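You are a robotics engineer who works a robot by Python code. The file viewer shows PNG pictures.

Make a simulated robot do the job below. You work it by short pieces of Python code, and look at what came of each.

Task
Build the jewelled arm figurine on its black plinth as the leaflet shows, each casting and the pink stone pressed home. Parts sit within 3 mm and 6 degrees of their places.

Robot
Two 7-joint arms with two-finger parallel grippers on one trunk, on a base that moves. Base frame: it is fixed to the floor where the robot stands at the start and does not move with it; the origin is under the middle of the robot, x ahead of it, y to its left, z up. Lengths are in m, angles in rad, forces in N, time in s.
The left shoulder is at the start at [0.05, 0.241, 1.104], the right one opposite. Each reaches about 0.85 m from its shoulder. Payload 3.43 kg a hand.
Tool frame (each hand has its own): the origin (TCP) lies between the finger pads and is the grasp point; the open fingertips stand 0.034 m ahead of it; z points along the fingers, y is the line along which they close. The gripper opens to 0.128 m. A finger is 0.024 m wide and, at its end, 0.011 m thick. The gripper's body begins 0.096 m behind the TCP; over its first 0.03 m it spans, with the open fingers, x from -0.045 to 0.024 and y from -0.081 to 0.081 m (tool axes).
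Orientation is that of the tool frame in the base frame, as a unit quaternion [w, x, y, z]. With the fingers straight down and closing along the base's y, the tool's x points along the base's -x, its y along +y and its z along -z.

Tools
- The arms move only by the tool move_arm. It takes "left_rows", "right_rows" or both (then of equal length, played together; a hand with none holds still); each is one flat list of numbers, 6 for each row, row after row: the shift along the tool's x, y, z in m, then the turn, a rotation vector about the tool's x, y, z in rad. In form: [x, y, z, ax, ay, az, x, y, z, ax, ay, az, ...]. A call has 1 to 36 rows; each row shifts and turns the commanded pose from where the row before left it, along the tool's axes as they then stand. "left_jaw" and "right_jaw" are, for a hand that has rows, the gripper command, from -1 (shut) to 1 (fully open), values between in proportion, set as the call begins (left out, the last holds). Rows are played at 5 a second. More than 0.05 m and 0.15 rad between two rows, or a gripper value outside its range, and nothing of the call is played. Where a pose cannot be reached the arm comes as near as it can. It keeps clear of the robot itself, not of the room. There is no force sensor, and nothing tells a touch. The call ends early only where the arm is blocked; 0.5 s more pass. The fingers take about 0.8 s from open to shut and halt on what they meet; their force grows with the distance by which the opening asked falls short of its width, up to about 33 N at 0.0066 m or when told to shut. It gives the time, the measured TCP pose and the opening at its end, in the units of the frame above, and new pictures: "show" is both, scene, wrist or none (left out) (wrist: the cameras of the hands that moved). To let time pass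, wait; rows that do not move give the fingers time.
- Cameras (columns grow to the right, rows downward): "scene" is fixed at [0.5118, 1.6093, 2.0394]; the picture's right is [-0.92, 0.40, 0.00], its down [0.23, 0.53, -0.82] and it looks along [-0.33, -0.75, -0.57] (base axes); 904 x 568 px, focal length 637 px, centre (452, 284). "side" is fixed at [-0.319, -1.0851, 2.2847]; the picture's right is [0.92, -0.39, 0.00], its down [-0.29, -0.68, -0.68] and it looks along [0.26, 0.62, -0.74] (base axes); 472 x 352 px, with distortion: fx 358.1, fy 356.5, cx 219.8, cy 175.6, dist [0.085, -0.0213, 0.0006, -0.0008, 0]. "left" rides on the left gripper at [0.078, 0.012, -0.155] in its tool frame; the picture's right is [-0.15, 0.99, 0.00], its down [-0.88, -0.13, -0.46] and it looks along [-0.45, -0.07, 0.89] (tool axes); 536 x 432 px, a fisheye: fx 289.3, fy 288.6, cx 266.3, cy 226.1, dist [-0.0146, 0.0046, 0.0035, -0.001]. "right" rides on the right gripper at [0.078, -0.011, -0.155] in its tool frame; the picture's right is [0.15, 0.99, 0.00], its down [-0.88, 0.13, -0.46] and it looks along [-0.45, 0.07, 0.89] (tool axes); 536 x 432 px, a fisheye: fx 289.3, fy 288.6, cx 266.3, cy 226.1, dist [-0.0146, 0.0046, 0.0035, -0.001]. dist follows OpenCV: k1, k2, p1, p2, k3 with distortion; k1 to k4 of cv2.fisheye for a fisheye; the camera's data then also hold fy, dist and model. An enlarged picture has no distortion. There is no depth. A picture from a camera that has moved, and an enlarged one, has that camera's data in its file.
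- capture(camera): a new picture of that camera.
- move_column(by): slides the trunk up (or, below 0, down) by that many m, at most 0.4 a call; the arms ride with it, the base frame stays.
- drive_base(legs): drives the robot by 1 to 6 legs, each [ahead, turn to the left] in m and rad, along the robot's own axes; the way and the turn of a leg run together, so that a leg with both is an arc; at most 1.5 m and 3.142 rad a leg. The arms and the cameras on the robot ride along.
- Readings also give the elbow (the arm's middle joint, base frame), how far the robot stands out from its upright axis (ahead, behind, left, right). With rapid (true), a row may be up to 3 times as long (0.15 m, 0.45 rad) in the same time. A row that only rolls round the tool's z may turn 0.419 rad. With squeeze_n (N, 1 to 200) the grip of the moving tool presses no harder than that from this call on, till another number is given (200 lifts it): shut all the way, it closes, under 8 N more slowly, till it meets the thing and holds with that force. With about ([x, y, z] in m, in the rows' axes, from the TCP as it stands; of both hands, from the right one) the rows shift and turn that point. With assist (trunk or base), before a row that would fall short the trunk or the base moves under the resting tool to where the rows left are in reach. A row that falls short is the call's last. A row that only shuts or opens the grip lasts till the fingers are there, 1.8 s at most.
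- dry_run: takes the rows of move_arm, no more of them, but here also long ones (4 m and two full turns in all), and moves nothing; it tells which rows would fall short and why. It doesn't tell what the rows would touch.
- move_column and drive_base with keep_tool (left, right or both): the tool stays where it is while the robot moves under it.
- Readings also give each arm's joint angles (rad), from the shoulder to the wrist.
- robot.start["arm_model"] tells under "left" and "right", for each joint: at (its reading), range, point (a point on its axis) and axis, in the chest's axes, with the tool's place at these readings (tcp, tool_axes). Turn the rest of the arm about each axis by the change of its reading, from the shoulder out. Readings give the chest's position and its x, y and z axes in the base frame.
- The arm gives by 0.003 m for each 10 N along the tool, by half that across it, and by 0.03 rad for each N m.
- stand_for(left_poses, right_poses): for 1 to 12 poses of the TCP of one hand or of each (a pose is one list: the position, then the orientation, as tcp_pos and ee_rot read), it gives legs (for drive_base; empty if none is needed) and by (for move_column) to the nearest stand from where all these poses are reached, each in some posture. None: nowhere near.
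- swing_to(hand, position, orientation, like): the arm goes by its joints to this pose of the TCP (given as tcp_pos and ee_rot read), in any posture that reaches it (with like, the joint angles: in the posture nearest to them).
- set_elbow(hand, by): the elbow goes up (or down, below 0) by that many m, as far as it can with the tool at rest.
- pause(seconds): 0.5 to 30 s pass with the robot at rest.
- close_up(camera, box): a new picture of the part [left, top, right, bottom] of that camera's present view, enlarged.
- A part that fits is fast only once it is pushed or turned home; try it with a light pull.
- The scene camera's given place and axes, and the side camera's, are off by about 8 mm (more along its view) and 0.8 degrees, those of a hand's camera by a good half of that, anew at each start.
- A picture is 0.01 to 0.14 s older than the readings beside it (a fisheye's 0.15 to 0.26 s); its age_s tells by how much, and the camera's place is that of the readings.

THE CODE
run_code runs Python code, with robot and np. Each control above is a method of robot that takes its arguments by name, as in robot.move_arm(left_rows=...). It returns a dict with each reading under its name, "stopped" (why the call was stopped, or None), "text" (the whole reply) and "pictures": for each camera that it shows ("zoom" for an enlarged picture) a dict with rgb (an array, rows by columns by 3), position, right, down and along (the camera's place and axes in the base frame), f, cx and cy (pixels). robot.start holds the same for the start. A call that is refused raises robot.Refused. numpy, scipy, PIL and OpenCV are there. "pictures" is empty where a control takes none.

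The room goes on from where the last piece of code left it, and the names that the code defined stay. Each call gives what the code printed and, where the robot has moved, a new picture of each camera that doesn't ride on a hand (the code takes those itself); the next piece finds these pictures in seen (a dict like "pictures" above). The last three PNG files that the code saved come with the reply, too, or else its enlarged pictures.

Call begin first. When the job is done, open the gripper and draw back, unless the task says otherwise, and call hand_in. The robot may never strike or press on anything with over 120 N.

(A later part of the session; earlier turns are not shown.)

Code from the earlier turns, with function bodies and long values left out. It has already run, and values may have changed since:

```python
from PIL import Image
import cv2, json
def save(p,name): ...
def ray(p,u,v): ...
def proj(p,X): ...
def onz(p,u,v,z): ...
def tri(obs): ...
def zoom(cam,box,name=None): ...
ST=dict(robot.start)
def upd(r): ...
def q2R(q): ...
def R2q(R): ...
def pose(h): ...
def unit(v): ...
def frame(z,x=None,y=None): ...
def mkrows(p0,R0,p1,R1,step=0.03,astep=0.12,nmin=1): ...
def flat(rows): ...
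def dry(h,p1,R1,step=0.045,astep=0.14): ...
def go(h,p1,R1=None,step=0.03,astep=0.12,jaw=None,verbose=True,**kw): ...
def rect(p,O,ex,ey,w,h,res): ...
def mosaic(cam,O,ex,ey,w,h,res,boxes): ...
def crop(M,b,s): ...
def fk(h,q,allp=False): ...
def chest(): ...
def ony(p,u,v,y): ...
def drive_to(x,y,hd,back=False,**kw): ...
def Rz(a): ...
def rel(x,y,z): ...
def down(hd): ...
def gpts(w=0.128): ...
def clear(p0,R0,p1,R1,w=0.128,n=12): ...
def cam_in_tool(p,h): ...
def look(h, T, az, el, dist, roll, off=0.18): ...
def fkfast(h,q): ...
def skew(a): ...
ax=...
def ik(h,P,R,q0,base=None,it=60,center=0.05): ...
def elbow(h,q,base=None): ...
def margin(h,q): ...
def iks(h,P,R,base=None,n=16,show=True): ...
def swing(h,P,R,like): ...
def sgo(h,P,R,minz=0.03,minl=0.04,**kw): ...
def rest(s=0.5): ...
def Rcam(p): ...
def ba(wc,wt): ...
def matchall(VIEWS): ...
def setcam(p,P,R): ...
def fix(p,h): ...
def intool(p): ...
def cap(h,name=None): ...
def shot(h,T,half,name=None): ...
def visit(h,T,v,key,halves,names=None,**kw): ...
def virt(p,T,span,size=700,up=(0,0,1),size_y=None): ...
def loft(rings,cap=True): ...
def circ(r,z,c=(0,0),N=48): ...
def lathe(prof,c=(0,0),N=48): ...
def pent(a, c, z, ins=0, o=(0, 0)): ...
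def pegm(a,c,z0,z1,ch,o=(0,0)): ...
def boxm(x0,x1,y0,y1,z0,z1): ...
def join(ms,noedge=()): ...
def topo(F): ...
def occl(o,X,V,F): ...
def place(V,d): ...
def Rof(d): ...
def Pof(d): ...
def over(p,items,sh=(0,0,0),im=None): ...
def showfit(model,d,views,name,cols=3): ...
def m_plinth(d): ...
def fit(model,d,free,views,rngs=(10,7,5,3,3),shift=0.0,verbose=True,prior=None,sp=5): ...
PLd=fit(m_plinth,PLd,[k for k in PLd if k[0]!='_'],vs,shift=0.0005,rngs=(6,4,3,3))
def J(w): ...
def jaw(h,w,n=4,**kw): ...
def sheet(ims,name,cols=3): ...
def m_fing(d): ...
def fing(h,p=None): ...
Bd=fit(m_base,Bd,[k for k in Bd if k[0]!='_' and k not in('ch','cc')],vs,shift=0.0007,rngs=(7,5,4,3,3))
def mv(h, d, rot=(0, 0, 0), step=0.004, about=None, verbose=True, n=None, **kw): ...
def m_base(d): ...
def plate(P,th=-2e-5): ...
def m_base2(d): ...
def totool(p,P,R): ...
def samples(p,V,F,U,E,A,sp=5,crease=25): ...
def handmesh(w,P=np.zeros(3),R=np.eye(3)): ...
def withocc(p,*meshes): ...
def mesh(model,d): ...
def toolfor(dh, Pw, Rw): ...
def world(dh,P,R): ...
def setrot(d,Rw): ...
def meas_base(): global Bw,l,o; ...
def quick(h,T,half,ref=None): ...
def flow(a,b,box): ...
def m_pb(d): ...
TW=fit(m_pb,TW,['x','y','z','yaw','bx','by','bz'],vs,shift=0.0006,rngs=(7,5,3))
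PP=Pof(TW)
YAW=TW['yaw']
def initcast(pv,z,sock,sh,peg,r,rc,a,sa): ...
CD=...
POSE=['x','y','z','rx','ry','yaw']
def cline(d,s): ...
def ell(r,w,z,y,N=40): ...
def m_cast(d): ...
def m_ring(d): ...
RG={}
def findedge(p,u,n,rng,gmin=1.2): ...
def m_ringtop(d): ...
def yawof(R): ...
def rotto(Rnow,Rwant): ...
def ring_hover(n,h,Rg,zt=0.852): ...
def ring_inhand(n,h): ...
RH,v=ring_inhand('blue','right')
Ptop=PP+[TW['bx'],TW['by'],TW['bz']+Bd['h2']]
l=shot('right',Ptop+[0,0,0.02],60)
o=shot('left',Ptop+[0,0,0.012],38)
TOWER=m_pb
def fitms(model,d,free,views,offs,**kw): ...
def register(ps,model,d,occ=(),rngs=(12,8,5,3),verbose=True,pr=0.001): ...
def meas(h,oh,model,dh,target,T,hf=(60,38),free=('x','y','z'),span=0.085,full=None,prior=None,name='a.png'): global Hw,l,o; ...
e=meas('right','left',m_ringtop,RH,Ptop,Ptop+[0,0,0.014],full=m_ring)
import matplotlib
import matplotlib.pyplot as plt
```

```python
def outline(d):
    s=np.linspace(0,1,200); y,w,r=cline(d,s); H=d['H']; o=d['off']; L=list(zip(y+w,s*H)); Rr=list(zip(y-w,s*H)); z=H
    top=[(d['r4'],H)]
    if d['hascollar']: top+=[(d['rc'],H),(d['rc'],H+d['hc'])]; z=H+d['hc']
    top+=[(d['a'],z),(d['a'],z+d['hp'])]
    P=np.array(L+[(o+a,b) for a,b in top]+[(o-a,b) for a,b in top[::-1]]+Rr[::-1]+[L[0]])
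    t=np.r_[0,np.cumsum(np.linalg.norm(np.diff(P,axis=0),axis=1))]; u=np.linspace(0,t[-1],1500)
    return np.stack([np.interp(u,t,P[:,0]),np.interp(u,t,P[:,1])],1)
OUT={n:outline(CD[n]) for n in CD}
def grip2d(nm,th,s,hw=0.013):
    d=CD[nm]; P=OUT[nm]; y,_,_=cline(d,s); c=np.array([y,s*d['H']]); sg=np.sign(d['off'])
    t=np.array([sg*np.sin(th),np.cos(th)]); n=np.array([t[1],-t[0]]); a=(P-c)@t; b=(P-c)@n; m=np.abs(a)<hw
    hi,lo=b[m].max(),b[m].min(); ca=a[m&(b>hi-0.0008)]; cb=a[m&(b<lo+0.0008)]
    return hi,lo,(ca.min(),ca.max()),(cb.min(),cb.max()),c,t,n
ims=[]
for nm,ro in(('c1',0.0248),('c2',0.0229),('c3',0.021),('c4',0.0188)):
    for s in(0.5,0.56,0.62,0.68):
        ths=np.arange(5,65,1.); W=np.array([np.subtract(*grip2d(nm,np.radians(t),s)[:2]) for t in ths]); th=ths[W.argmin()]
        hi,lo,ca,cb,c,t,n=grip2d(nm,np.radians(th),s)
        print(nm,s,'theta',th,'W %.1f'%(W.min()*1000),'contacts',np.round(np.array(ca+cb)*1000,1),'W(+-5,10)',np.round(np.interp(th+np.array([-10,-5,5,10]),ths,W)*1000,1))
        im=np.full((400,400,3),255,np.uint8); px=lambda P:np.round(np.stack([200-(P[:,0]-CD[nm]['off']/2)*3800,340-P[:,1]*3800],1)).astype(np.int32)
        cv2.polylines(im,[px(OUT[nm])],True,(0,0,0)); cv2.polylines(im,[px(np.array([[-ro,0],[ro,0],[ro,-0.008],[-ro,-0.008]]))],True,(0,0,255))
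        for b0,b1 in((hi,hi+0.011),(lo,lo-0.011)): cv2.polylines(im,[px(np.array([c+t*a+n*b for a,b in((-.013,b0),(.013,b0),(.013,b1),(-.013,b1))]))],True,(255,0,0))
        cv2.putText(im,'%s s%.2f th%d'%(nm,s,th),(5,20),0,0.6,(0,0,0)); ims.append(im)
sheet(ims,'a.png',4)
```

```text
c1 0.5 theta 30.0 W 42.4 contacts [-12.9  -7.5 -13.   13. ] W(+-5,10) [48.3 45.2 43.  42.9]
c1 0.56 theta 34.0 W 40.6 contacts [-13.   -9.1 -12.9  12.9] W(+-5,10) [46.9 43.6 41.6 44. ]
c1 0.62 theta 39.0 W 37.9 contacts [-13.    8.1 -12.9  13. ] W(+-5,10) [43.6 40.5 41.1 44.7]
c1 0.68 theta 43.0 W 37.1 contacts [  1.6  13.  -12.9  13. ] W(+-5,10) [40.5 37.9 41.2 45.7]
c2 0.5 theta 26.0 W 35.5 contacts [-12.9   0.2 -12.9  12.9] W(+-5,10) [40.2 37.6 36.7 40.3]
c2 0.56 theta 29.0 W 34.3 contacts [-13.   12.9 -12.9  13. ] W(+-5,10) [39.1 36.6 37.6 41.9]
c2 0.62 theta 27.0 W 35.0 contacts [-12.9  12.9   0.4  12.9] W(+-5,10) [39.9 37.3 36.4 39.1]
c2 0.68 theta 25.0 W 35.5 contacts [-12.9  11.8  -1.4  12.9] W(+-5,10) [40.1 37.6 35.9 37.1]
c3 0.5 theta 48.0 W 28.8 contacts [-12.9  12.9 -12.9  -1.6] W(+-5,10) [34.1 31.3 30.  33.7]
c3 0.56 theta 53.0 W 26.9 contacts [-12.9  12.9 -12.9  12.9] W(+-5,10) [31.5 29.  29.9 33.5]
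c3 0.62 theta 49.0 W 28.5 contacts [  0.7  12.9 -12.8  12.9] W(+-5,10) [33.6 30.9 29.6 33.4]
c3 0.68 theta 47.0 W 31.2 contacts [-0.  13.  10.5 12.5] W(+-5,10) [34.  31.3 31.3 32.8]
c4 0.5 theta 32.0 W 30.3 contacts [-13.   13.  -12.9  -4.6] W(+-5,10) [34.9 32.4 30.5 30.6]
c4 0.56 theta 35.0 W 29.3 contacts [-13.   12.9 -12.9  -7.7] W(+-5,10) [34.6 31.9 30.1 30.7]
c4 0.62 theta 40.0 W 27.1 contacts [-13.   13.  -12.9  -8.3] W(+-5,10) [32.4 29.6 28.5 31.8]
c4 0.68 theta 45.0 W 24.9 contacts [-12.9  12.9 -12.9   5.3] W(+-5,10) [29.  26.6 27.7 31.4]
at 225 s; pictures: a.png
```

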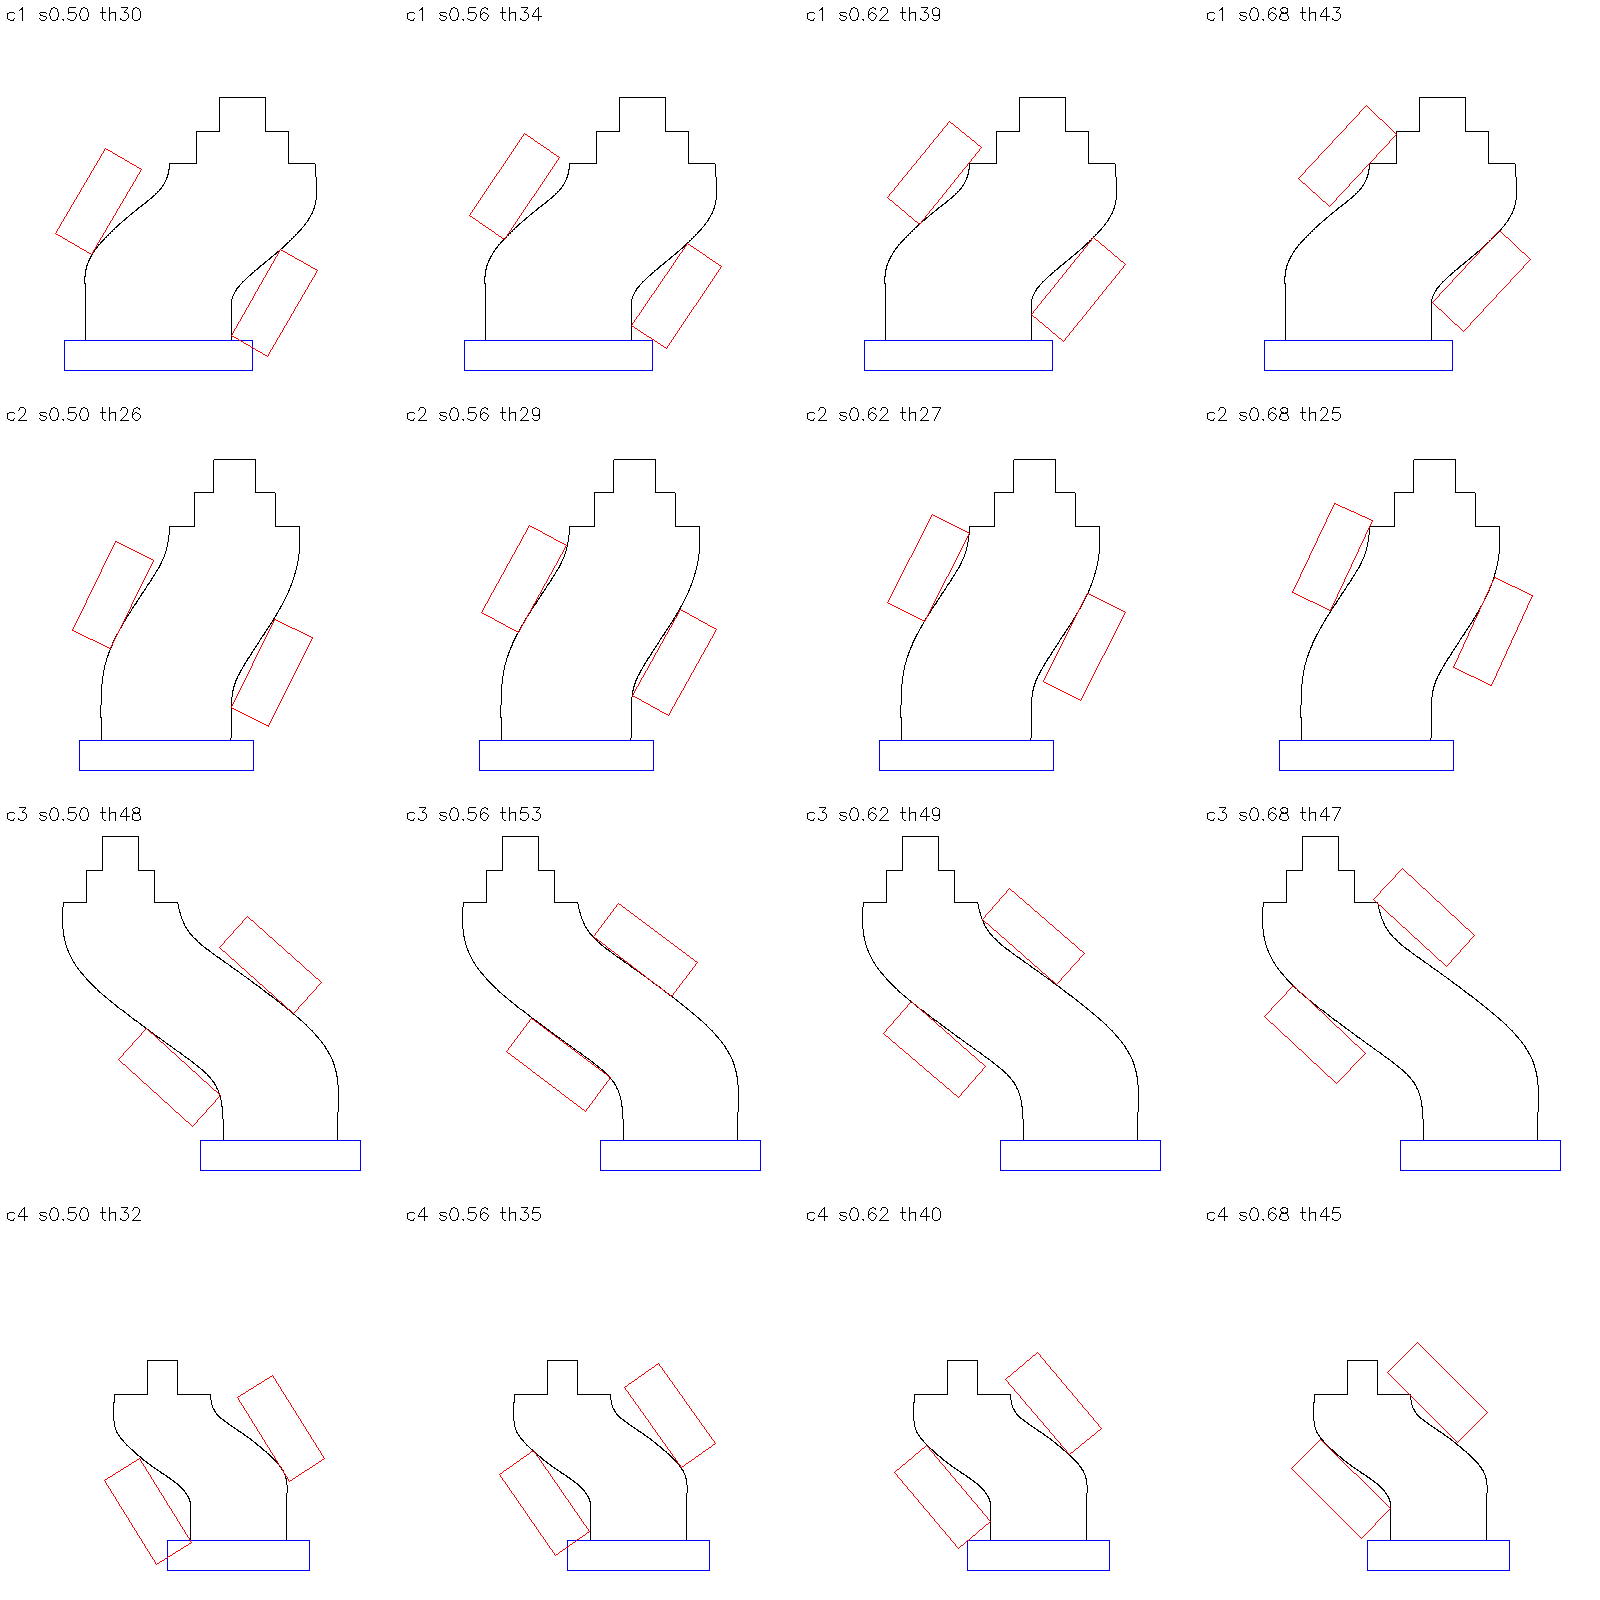

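```python
GR={'c1':(0.665,42),'c2':(0.57,29),'c3':(0.56,53),'c4':(0.69,45)}
def graspframe(nm,phi,side,gap=0.0017):
    d=CD[nm]; s,th=GR[nm]; th=np.radians(th); phi=np.radians(phi)
    hi,lo,ca,cb,c,t2,n2=grip2d(nm,th,s,0.012/np.cos(phi)); c=c+n2*(hi+lo)/2
    t=np.array([0,t2[0],t2[1]]); X=np.array([1.,0,0]); z=np.cos(phi)*X-np.sin(phi)*t; x=side*(np.cos(phi)*t+np.sin(phi)*X)
    C=np.array([0,c[0],c[1]]); hc=place(C[None],d)[0,2]-0.7843; ext=(hc-gap-0.012*abs(np.sin(phi)))/np.cos(phi)
    return C-z*(0.034-ext),frame(z,x=x),hi-lo,ext
def baseat(back,dz=0,turn=0,left=0):
    bx,by,bh=ST['robot x, y, heading']; return np.array([bx-back*np.cos(bh)-left*np.sin(bh),by-back*np.sin(bh)+left*np.cos(bh),1.103+dz]),Rz(bh+turn)
seat1=PP+[TW['bx'],TW['by'],TW['bz']+Bd['h3']]; print(seat1)
for side in(-1,1):
    g,Rg,W,ext=graspframe('c1',20,side); d=CD['c1']
    Pk,Rk=Pof(d)+Rof(d)@g,Rof(d)@Rg; Pp,Rp=seat1+Rz(YAW)@g,Rz(YAW)@Rg
    print('side',side,W,ext,'pick',Pk,Rk[:,2],Rk[:,0],'clear',clear(Pk,Rk,Pk,Rk,0.05)); iks('right',Pk,Rk,n=10)
    G=gpts(0.05); X=G@Rp.T+Pp; print('  place',Pp,Rp[:,2],'min z',X[:,2].min())
    for back in(0,0.1,0.18):
        print('  back',back); iks('right',Pp,Rp,baseat(back),n=10)
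```

```text
[ 0.5543 -0.3398  0.8428]
side -1 0.03722233092676441 0.014580845827456172 pick [ 0.6378 -0.5318  0.822 ] [ 0.3124  0.1423 -0.9392] [0.8399 0.4206 0.3431] clear (np.float64(0.003), np.float64(0.116))
    [ 1.21  0.7  -1.24  1.64 -1.88  1.33  0.08] m 0.68 elbow [ 0.3  -0.7   1.02]
    [ 0.67  0.15 -0.26  1.64  0.51 -1.92  2.76] m 0.09 elbow [ 0.32 -0.56  0.87]
  place [ 0.5375 -0.3599  0.879 ] [ 0.919   0.3013 -0.2542] min z 0.8234182514884395
  back 0
    [ 0.94  0.86 -1.72  2.44  2.66  1.   -0.9 ] m 0.07 elbow [ 0.23 -0.72  0.97]
  back 0.1
    [ 1.32  0.77 -1.91  2.16  2.75  0.8  -0.62] m 0.11 elbow [ 0.19 -0.68  1.04]
    [ 0.11  0.31 -0.5   2.16 -2.8   0.77 -2.34] m 0.06 elbow [ 0.06 -0.52  0.81]
  back 0.18
    [ 0.4   0.38 -0.61  1.88 -2.7   0.65 -2.25] m 0.16 elbow [ 0.06 -0.53  0.84]
    [ 1.49  0.66 -2.02  1.88  2.72  0.63 -0.39] m 0.14 elbow [ 0.15 -0.64  1.07]
    [ 1.87  0.37 -2.55  1.88 -0.54 -0.85 -2.94] m 0.02 elbow [ 0.2  -0.58  1.17]
side 1 0.03722233092676441 0.014580845827456172 pick [ 0.6378 -0.5318  0.822 ] [ 0.3124  0.1423 -0.9392] [-0.8399 -0.4206 -0.3431] clear (np.float64(0.003), np.float64(0.116))
    [ 1.45  0.73 -1.57  1.64  1.42 -1.15  0.13] m 0.86 elbow [ 0.3  -0.71  1.07]
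    [ 0.97  0.59 -0.88  1.64  1.07 -1.54 -0.01] m 0.47 elbow [ 0.3  -0.68  0.96]
    [ 0.7   0.24 -0.36  1.64  0.63 -1.86 -0.3 ] m 0.14 elbow [ 0.31 -0.58  0.88]
    [ 0.79  0.4  -0.56  1.64 -2.32  1.74  2.98] m 0.02 elbow [ 0.3  -0.63  0.91]
  place [ 0.5375 -0.3599  0.879 ] [ 0.919   0.3013 -0.2542] min z 0.8177879650521976
  back 0
    [-0.4  -0.08 -0.31  2.44 -2.73  0.9   0.2 ] m 0.07 elbow [ 0.05 -0.39  0.81]
    [ 0.2   0.73 -0.96  2.44 -0.24 -0.8  -1.55] m 0.07 elbow [ 0.13 -0.65  0.87]
  back 0.1
    [ 0.56  0.72 -1.05  2.16 -0.04 -0.67 -1.47] m 0.35 elbow [ 0.11 -0.64  0.9 ]
    [-0.01  0.02 -0.29  2.16 -2.69  0.9   0.39] m 0.18 elbow [ 0.06 -0.42  0.79]
  back 0.18
    [ 0.77  0.66 -1.12  1.88  0.1  -0.53 -1.48] m 0.63 elbow [ 0.08 -0.62  0.92]
    [ 0.25  0.09 -0.33  1.88 -2.6   0.81  0.46] m 0.26 elbow [ 0.05 -0.44  0.81]
at 225 s; pictures: none, as the robot has not moved
```

```python
def centre(d):
    return place(np.array([[0,d['off']/2,(d['H']+0.016)/2]]),d)[0]
def pregrasp(nm,h,g,Rg,back=0.035,hf=70):
    d=CD[nm]; Pk,Rk=Pof(d)+Rof(d)@g,Rof(d)@Rg
    go(h,Pk-Rk[:,2]*back,Rk,step=0.012); rest(); return refine(nm,h,g,Rg,hf)
def refine(nm,h,g,Rg,hf=70):
    global l
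    d=CD[nm]; l=shot(h,centre(d),hf); v=withocc(l,handmesh(ST[h+'_width'],l['P'],l['R']))
    f=fit(m_cast,d,['x','y','z','rx'],[v],rngs=(14,9,6,4),prior=dict(x=0.002,y=0.002,z=0.0005,rx=0.02))
    Pk,Rk=Pof(f)+Rof(f)@g,Rof(f)@Rg; print('to go',((Pk-l['P'])*1000).round(1),'in tool',((Pk-l['P'])@l['R']*1000).round(1),'rot',np.degrees(rotto(l['R'],Rk)).round(2))
    Image.fromarray(over(l,[(m_cast,f),fing(h,l)])).save('a.png'); return Pk,Rk
g,Rg,W,ext=graspframe('c1',20,1); d=CD['c1']; Pk,Rk=Pof(d)+Rof(d)@g,Rof(d)@Rg
sgo('right',Pk-Rk[:,2]*0.11,Rk,jaw=J(W+0.015)); print(ST['right_joint angles'],ST['right_elbow'])
Pk,Rk=pregrasp('c1','right',g,Rg)
```

```text
right at [ 0.6029 -0.5481  0.9241] err mm [-0.5675 -0.6894 -1.2581] ang deg 0.37 w 0.0519 t 227.1
[1.532, 0.846, -1.361, 1.78, 1.524, -1.401, 0.131] [0.2691, -0.732, 1.0942]
right at [ 0.6283 -0.5378  0.8566] err mm [ 1.3991 -1.0632  1.683 ] ang deg 0.14 w 0.0519 t 228.9
fit n 442 / 475 med 0.28 px sc 0.70 x=669.30(0.14) y=-505.39(0.10) z=803.49(0.18) rx=1.49(0.09)deg
to go [  9.9   5.3 -34.7] in tool [ 1.4  0.7 36.4] rot [-0.14 -0.01 -0.07]
at 229 s; pictures: scene, side, a.png
```

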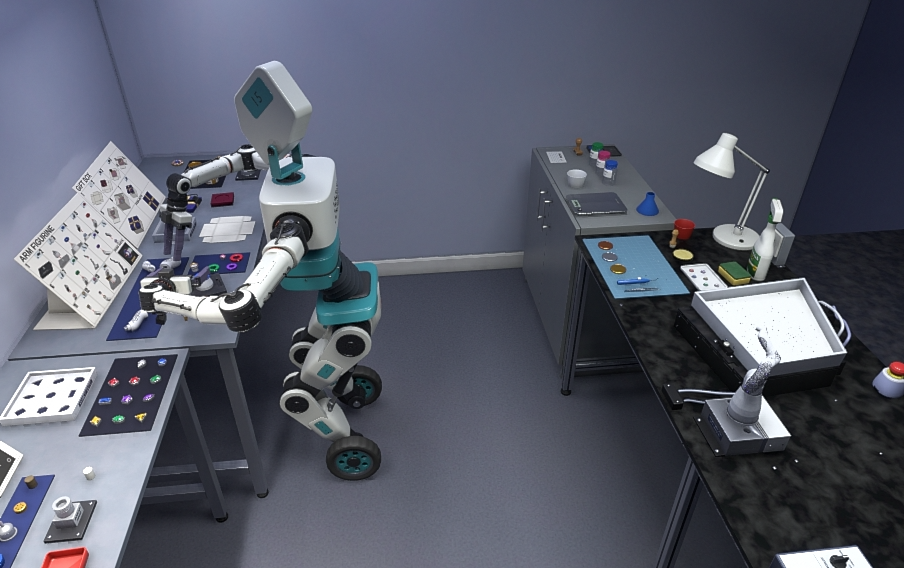

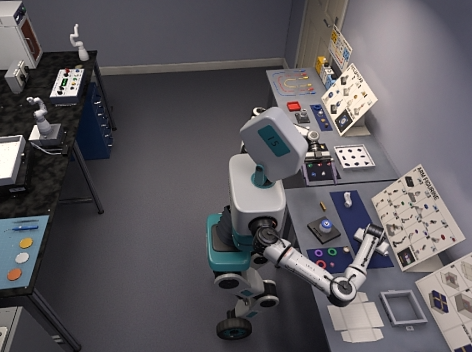

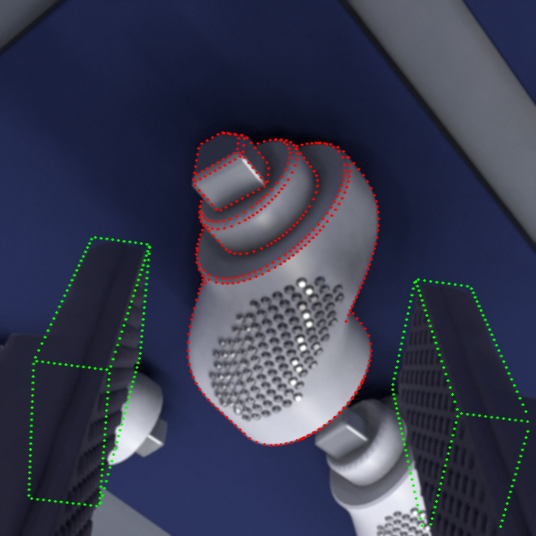

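```python
mv('right',Pk-l['P']-Rk[:,2]*0.003,rot=rotto(l['R'],Rk),step=0.006); rest()
Pk,Rk=refine('c1','right',g,Rg)
mv('right',Pk-l['P'],step=0.002); rest()
jaw('right',0.0,n=8,squeeze_n=7); jaw('right',0.0,n=4,squeeze_n=200); rest()
def inhand0(nm,g,Rg):
    d=dict(CD[nm]); d.pop('_sh',None); X=-Rg.T@g; d.update(x=X[0],y=X[1],z=X[2],R0=Rg.T,rx=0,ry=0,yaw=0); return d
def inhand(h,dh,model=m_cast,hf=75,cen=centre,extra=(),rngs=(14,10,7,5,3),name='b.png'):
    P,R=pose(h); p=shot(h,P+R@cen(dh),hf); v=withocc(intool(p),handmesh(ST[h+'_width']+0.001))
    f=fit(model,dh,POSE,[v]+list(extra),rngs=rngs,prior=dict(x=0.003,y=0.003,z=0.003,rx=0.06,ry=0.06,yaw=0.06))
    Image.fromarray(over(v,[(model,f)])).save(name); return f,v
DH,v=inhand('right',inhand0('c1',g,Rg)); print(Pof(DH)-Pof(inhand0('c1',g,Rg)))
```

```text
right moved [  9.2   7.5 -32.3] to [ 0.6374 -0.5304  0.8245] w 0.0519  t 231.0
fit n 509 / 547 med 0.33 px sc 0.64 x=668.66(0.11) y=-503.59(0.08) z=802.95(0.13) rx=1.48(0.07)deg
to go [ 1.6  0.1 -2.9] in tool [-0.3 -0.6  3.3] rot [-0.14  0.   -0.11]
right moved [ 1.8 -1.  -4.8] to [ 0.639  -0.5312  0.8196] w 0.0519  t 232.2
jaw right 0.0361 None 235.7
jaw right 0.0353 None 236.6
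fit n 442 / 490 med 0.38 px sc 0.59 x=-31.35(0.14) y=8.41(0.10) z=30.34(0.22) rx=3.12(0.10)deg ry=0.54(0.23)deg yaw=-0.69(0.49)deg
[-0.0006 -0.0019 -0.0003]
at 237 s; pictures: scene, side, a.png, b.png
```

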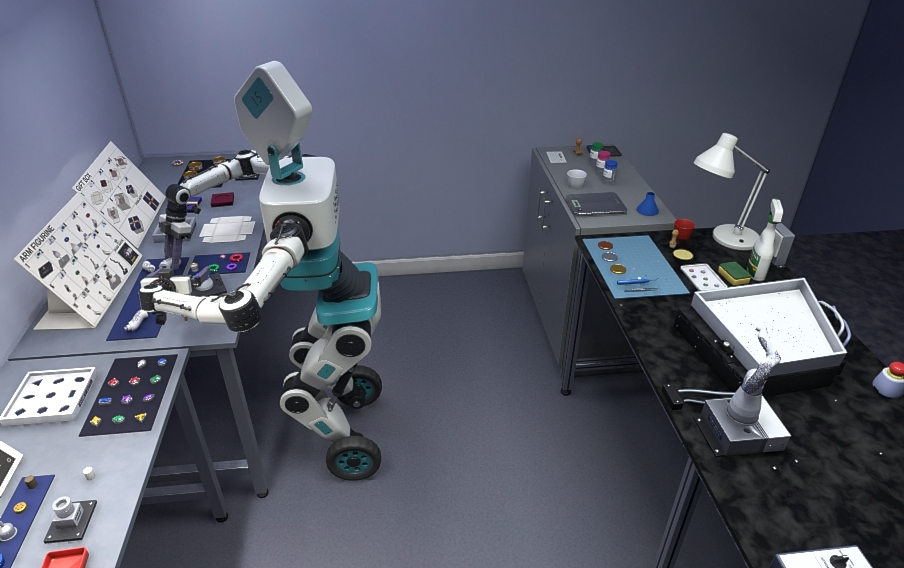

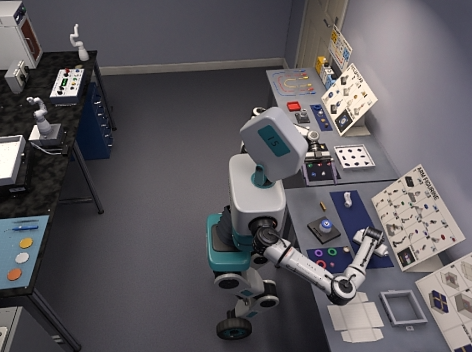

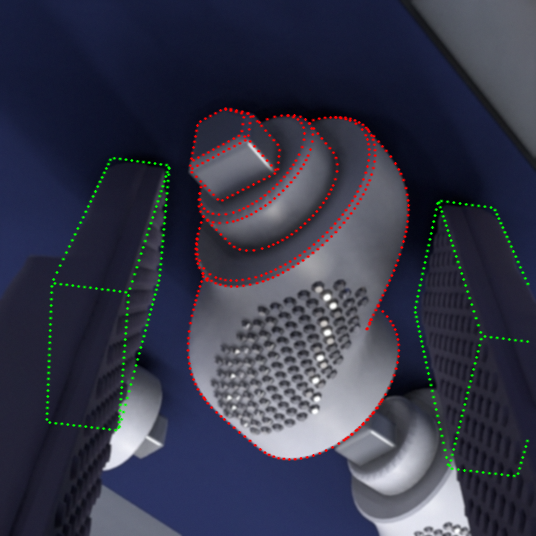

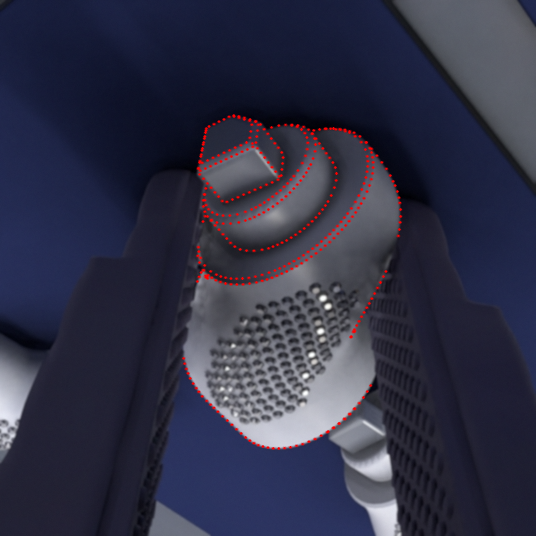

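```python
mv('right',[0,0,0.02],step=0.004); mv('right',[0,0,0.15],step=0.02)
r=upd(robot.drive_base(legs=[[-0.15,0]])); print(r['stopped'],ST['robot x, y, heading']); rest()
DH,v=inhand('right',DH)
Pp,Rp=toolfor(DH,seat1+[0,0,0.09],Rz(YAW)); print(Pp,pose('right')[0],pose('left')[0]); print(dry('right',Pp,Rp)); iks('right',Pp,Rp,n=10); print(ST['right_joint angles'])
P,R=look('left',seat1+[0,0,0.03],-88,-8,0.33,0,off=0.0); print(P,dry('left',P,R),clear(*pose('left'),P,R))
```

```text
right moved [-0.1 -0.9 20.4] to [ 0.6389 -0.5317  0.8402] w 0.0353  t 238.7
right moved [ -0.7  -1.6 151.6] to [ 0.6382 -0.5333  0.9918] w 0.0353  t 240.7
None [0.0306, -0.155, -0.334]
fit n 423 / 481 med 0.38 px sc 0.54 x=-31.53(0.15) y=8.50(0.10) z=30.38(0.22) rx=3.06(0.11)deg ry=0.86(0.25)deg yaw=-1.09(0.53)deg
[ 0.5379 -0.3601  0.9691] [ 0.4959 -0.481   0.9912] [ 0.4622 -0.1194  0.9685]
every row is in reach
    [ 1.09  0.77 -1.29  2.11  0.23 -0.71 -1.37] m 0.40 elbow [ 0.13 -0.66  1.  ]
    [ 0.69  0.59 -0.82  2.11  0.4  -0.83 -1.88] m 0.40 elbow [ 0.11 -0.61  0.91]
    [ 0.4   0.21 -0.42  2.11 -2.68  1.03  0.73] m 0.19 elbow [ 0.11 -0.5   0.83]
[1.637, 0.686, -1.314, 1.59, 1.576, -1.525, 0.11]
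[ 0.5366 -0.1779  0.9744] every row is in reach (np.float64(0.111), np.float64(0.355))
at 243 s; pictures: scene, side, b.png
```

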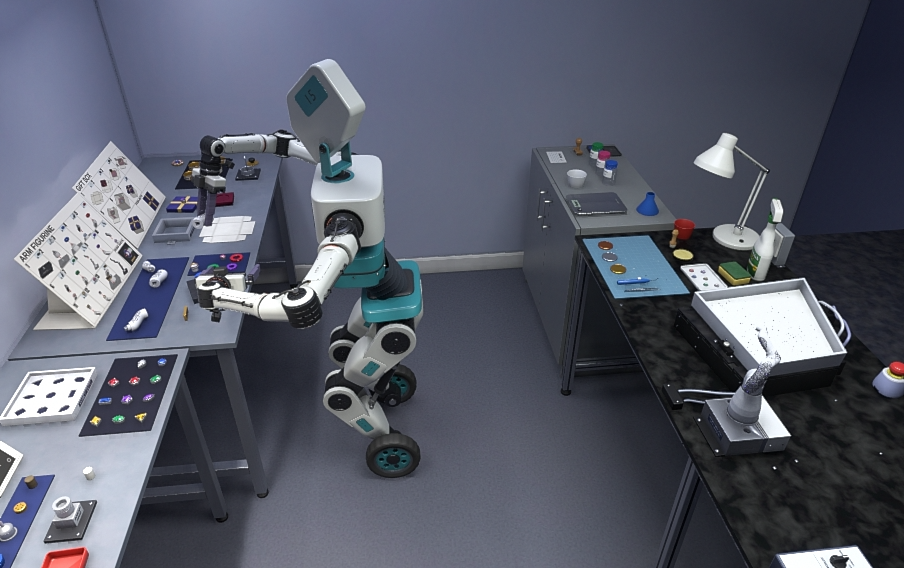

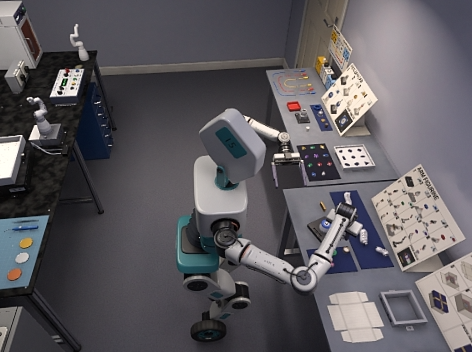

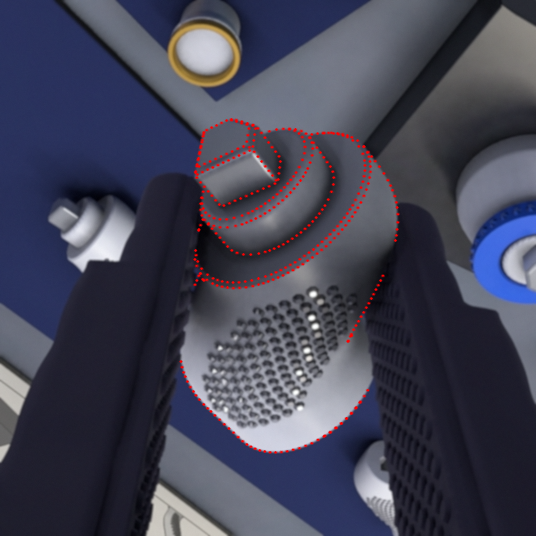

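```python
sgo('left',P,R); print(ST['left_elbow'])
sgo('right',Pp+[0,0,0.0],Rp,step=0.02,astep=0.1); rest(); print(ST['right_joint angles'],ST['right_elbow'])
def inhand2(h,oh,dh,model=m_cast,cen=centre,hf=(75,45),name='b.png',rngs=(14,10,7,5,3)):
    p=cap(h); P,R=p['P'],p['R']; T=P+R@cen(dh); p=shot(h,T,hf[0]); o=shot(oh,T,hf[1]); hm=handmesh(ST[h+'_width']+0.001)
    vs=[withocc(intool(p),hm),withocc(totool(o,P,R),hm)]
    f=fit(model,dh,POSE,vs,rngs=rngs,shift=0.0007,prior=dict(x=0.003,y=0.003,z=0.003,rx=0.06,ry=0.06,yaw=0.06))
    sh=f['_sh']; showfit(model,f,vs,name); f['x'],f['y'],f['z']=Pof(f)+sh[0]*0.7
    return f,vs
DH,vs=inhand2('right','left',DH)
```

```text
left at [ 0.5366 -0.1768  0.9764] err mm [-0.0196  1.1255  1.9562] ang deg 0.27 w 0.1276 t 244.1
[0.3491, 0.2903, 1.0527]
right at [ 0.5387 -0.3608  0.9703] err mm [ 0.8223 -0.7253  1.2399] ang deg 0.38 w 0.0353 t 250.1
[1.562, 0.777, -1.822, 2.107, -0.009, -0.672, -0.824] [0.1508, -0.6701, 1.0942]
fit n 714 / 766 med 0.67 px sc 0.52 x=-30.27(0.53) y=8.72(0.55) z=29.96(0.51) rx=3.10(0.10)deg ry=0.29(0.19)deg yaw=-0.58(0.42)deg
  shifts [[-1.13, -0.26, 0.64], [1.2, 0.27, -0.67]]
at 251 s; pictures: scene, side, b.png
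```

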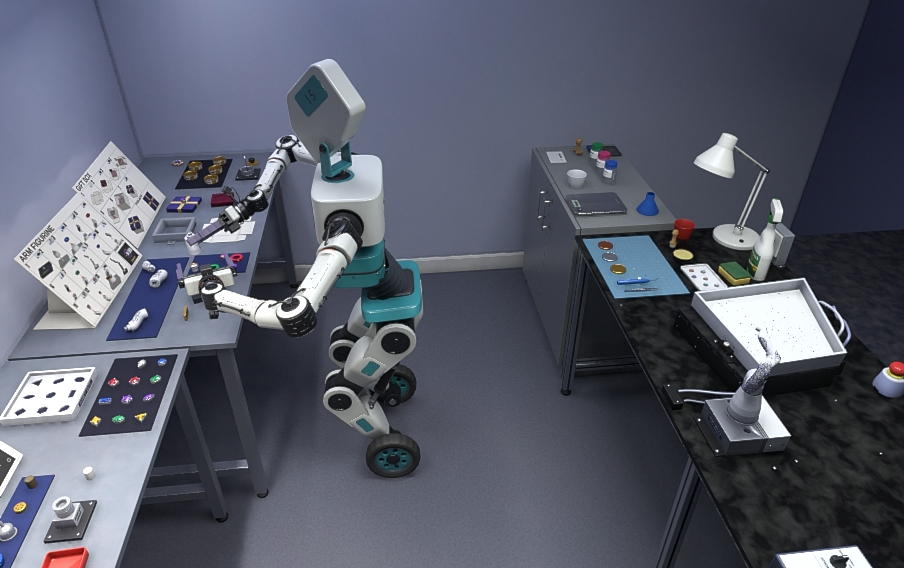

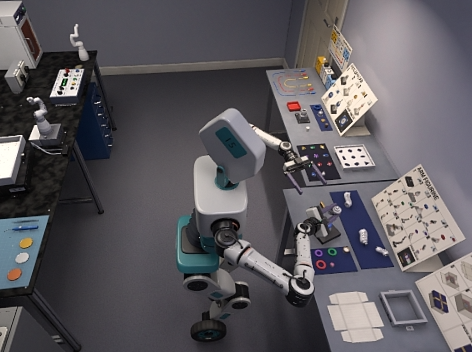

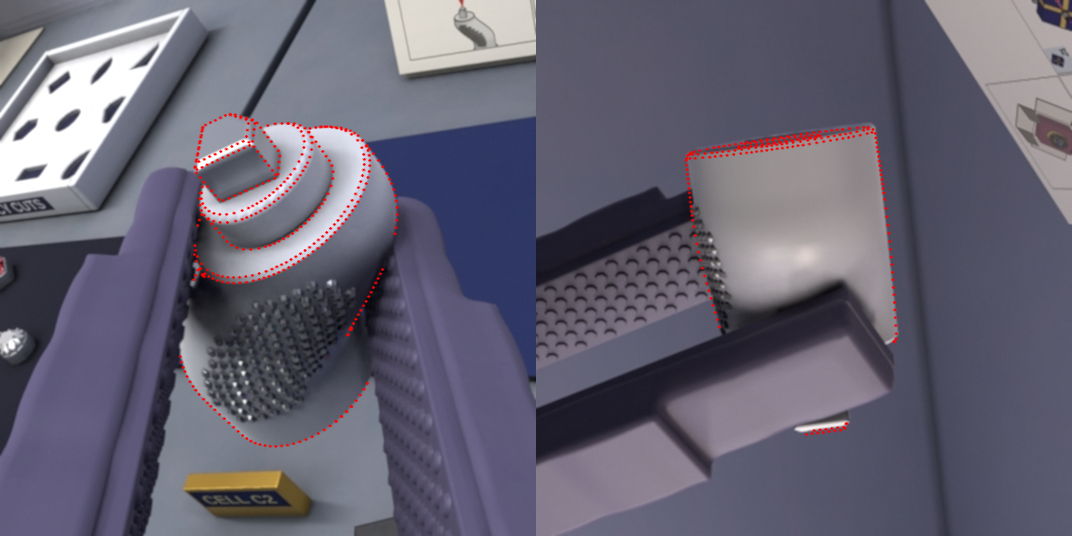

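```python
def loc(d,x,y,z):
    d=dict(d); d.pop('R0',None); d.pop('_sh',None); d.update(x=x,y=y,z=z,rx=0,ry=0,yaw=0); return d
TP={'plinth':(m_plinth,loc(PLd,0,0,0)),'base':(m_base,loc(Bd,0,0,0.00125))}
TP['blue']=(m_ring,loc(RG['blue'],0,0,0.00125+Bd['h2']+0.0003)); TP['blue'][1]['h']=0.0082
def mktower(names=None):
    ms=[mesh(*TP[k]) for k in (names or TP)]; V,F,U=join(ms)
    return lambda d:(V,F,U)
TOWER=mktower()
def seat(zloc,yloc=0): return place(np.array([[0,yloc,zloc]]),TW)[0]
Z1=0.00125+Bd['h3']; seat1=seat(Z1)
Pp,Rp=toolfor(DH,seat1+[0,0,0.017],Rz(YAW))
go('right',Pp+[0,0,0.012],Rp,step=0.012); go('right',Pp,Rp,step=0.004); rest()
FULL=('x','y','z','rx','ry','yaw')
e=meas('right','left',m_cast,DH,seat1,seat1+[0,0,0.015],hf=(90,45),free=FULL,span=0.1)
```

```text
right at [ 0.5389 -0.3596  0.9077] err mm [ 0.8898  0.0057 -0.135 ] ang deg 0.51 w 0.0353 t 252.2
right at [ 0.5381 -0.3608  0.8953] err mm [ 0.0898 -1.1943 -0.535 ] ang deg 0.26 w 0.0353 t 253.3
  reg right [-0.62 -1.23 -0.73] sc 0.60
  reg left [-0.43  0.29 -0.19] sc 0.62
fit n 524 / 544 med 0.46 px sc 0.62 x=554.60(0.09) y=-340.02(0.15) z=860.20(0.05) rx=-0.00(0.13)deg ry=0.06(0.19)deg yaw=3.86(0.38)deg
offset mm [ 0.14 -0.15 17.45] tilt [-0.    0.06] yaw err -0.60 tcp [ 0.5382 -0.3607  0.8951]
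at 254 s; pictures: scene, side, a.png
```

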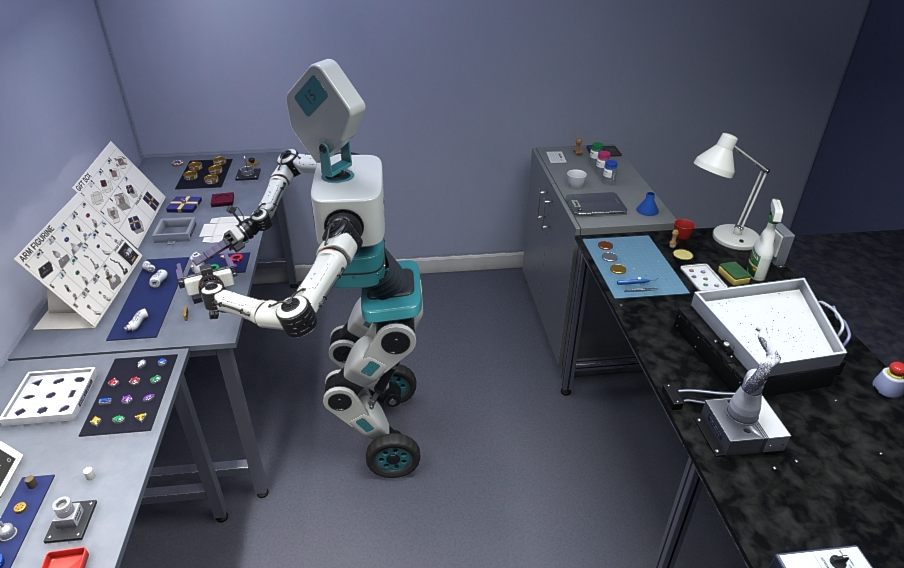

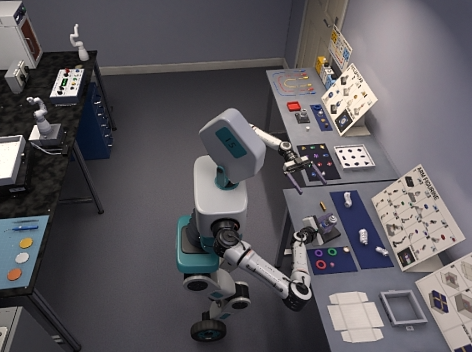

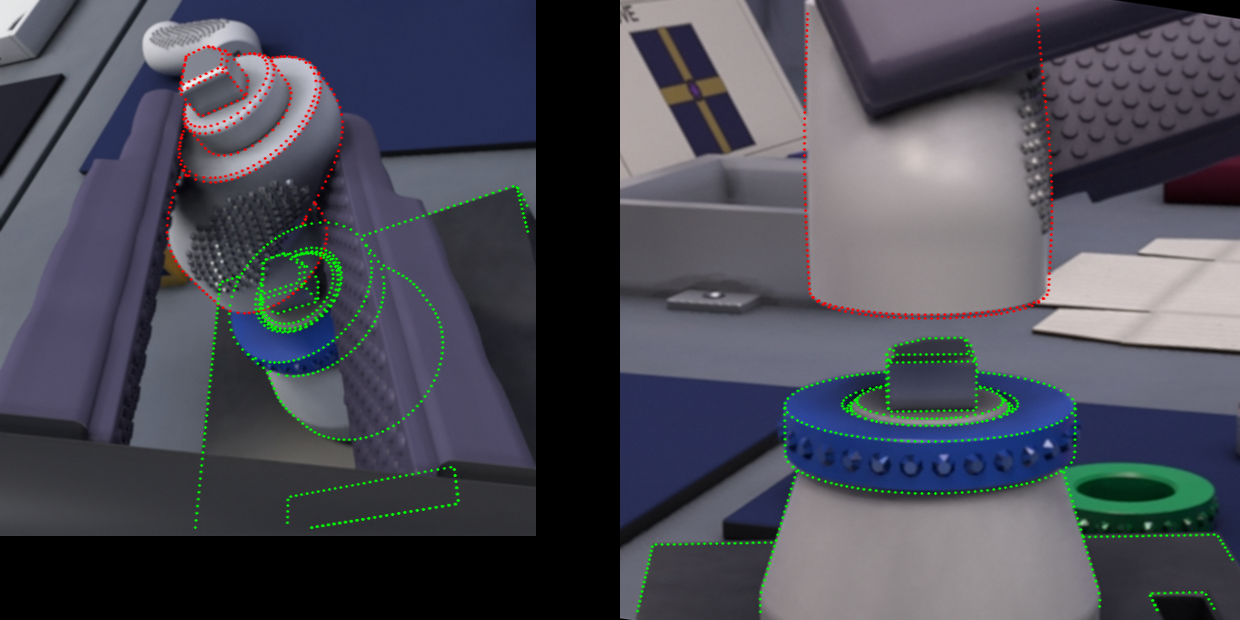

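```python
def step(h,oh,model,dh,target,T,e,zto,gain=1.0,rot=True,**kw):
    rv=-np.array([Hw['rx'],Hw['ry'],Hw['yaw']-YAW])*(1 if rot else 0)
    mv(h,[-gain*e[0],-gain*e[1],zto-e[2]],rot=rv,about=Pof(Hw),step=0.002); rest()
    return meas(h,oh,model,dh,target,T,**kw)
KW=dict(hf=(90,45),free=FULL,span=0.1); T=seat1+[0,0,0.015]
e=step('right','left',m_cast,DH,seat1,T,e,0.011,**KW)
if np.hypot(*e[:2])<0.001: e=step('right','left',m_cast,DH,seat1,T,e,0.004,gain=0.6,rot=False,**KW)
```

```text
right moved [-0.3  2.2 -5.1] to [ 0.5377 -0.3585  0.8902] w 0.0353  t 254.8
  reg right [-1.07  0.35 -0.19] sc 0.55
  reg left [-0.43  0.33 -0.15] sc 0.60
fit n 549 / 559 med 0.45 px sc 0.64 x=553.79(0.09) y=-340.06(0.14) z=854.40(0.05) rx=-0.08(0.12)deg ry=0.10(0.18)deg yaw=4.60(0.36)deg
offset mm [-0.68 -0.19 11.65] tilt [-0.08  0.1 ] yaw err 0.14 tcp [ 0.537  -0.3594  0.89  ]
right moved [-0.7  0.2 -9.3] to [ 0.537  -0.3583  0.8808] w 0.0353  t 256.5
  reg right [-1.09  0.82 -0.43] sc 0.62
  reg left [-0.45  0.03  0.1 ] sc 0.63
fit n 580 / 598 med 0.59 px sc 0.60 x=554.12(0.09) y=-340.07(0.13) z=844.96(0.05) rx=-0.18(0.12)deg ry=0.14(0.18)deg yaw=4.83(0.37)deg
offset mm [-0.35 -0.2   2.22] tilt [-0.18  0.14] yaw err 0.37 tcp [ 0.5371 -0.359   0.8807]
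at 257 s; pictures: scene, side, a.png
```

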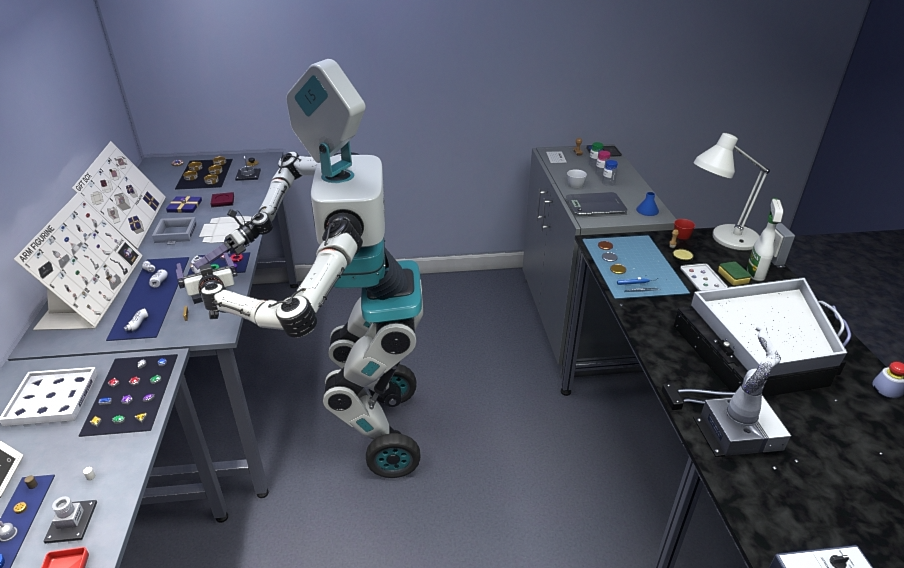

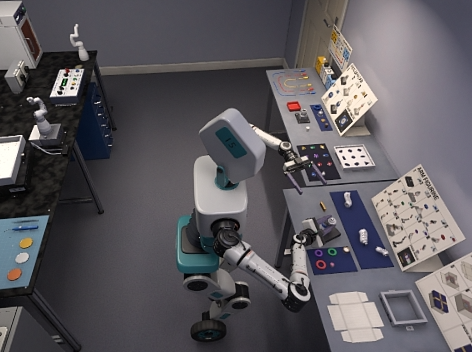

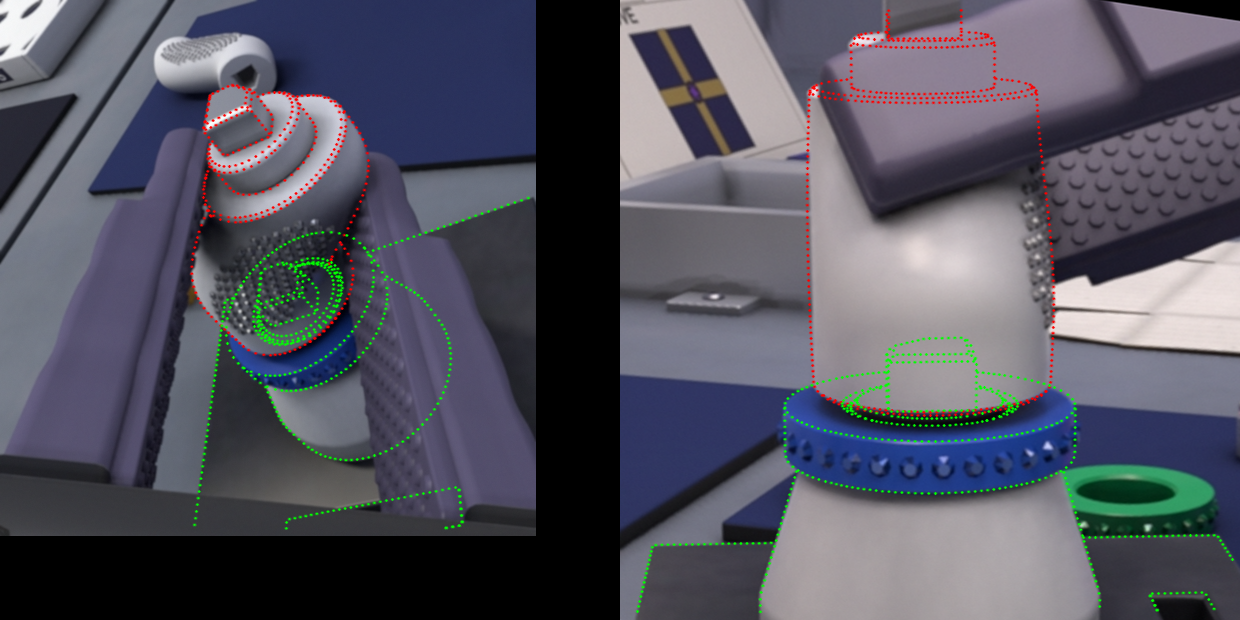

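```python
for dz in(0.0025,0.0015,0.0015):
    mv('right',[0,0,-dz],step=0.001); rest(); e=meas('right','left',m_cast,DH,seat1,T,**KW)
```

```text
right moved [ 0.8 -2.3 -0.7] to [ 0.5378 -0.3606  0.8801] w 0.0353  t 257.9
  reg right [-1.49  0.55 -0.9 ] sc 0.61
  reg left [-0.39  0.06  0.15] sc 0.64
fit n 595 / 615 med 0.64 px sc 0.58 x=554.56(0.10) y=-339.91(0.14) z=842.28(0.06) rx=0.19(0.13)deg ry=-0.09(0.17)deg yaw=4.66(0.37)deg
offset mm [ 0.09 -0.04 -0.46] tilt [ 0.19 -0.09] yaw err 0.20 tcp [ 0.5373 -0.3592  0.8772]
right moved [ 0.  -0.1 -0.1] to [ 0.5366 -0.3596  0.8775] w 0.0353  t 259.4
  reg right [-1.4   0.5  -0.94] sc 0.62
  reg left [-0.49  0.17  0.12] sc 0.66
fit n 599 / 615 med 0.64 px sc 0.58 x=554.56(0.10) y=-339.90(0.14) z=842.27(0.05) rx=0.23(0.13)deg ry=-0.12(0.18)deg yaw=4.69(0.37)deg
offset mm [ 0.1  -0.03 -0.48] tilt [ 0.23 -0.12] yaw err 0.23 tcp [ 0.5373 -0.3593  0.8771]
right moved [0. 0. 0.] to [ 0.5366 -0.3596  0.8775] w 0.0353  t 260.6
  reg right [-1.33  0.48 -0.91] sc 0.62
  reg left [-0.55  0.22  0.13] sc 0.65
fit n 597 / 614 med 0.58 px sc 0.59 x=554.62(0.10) y=-339.83(0.14) z=842.24(0.05) rx=0.26(0.12)deg ry=-0.23(0.18)deg yaw=4.66(0.37)deg
offset mm [ 0.15  0.04 -0.51] tilt [ 0.26 -0.23] yaw err 0.20 tcp [ 0.5373 -0.3593  0.8771]
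at 261 s; pictures: scene, side, a.png
```

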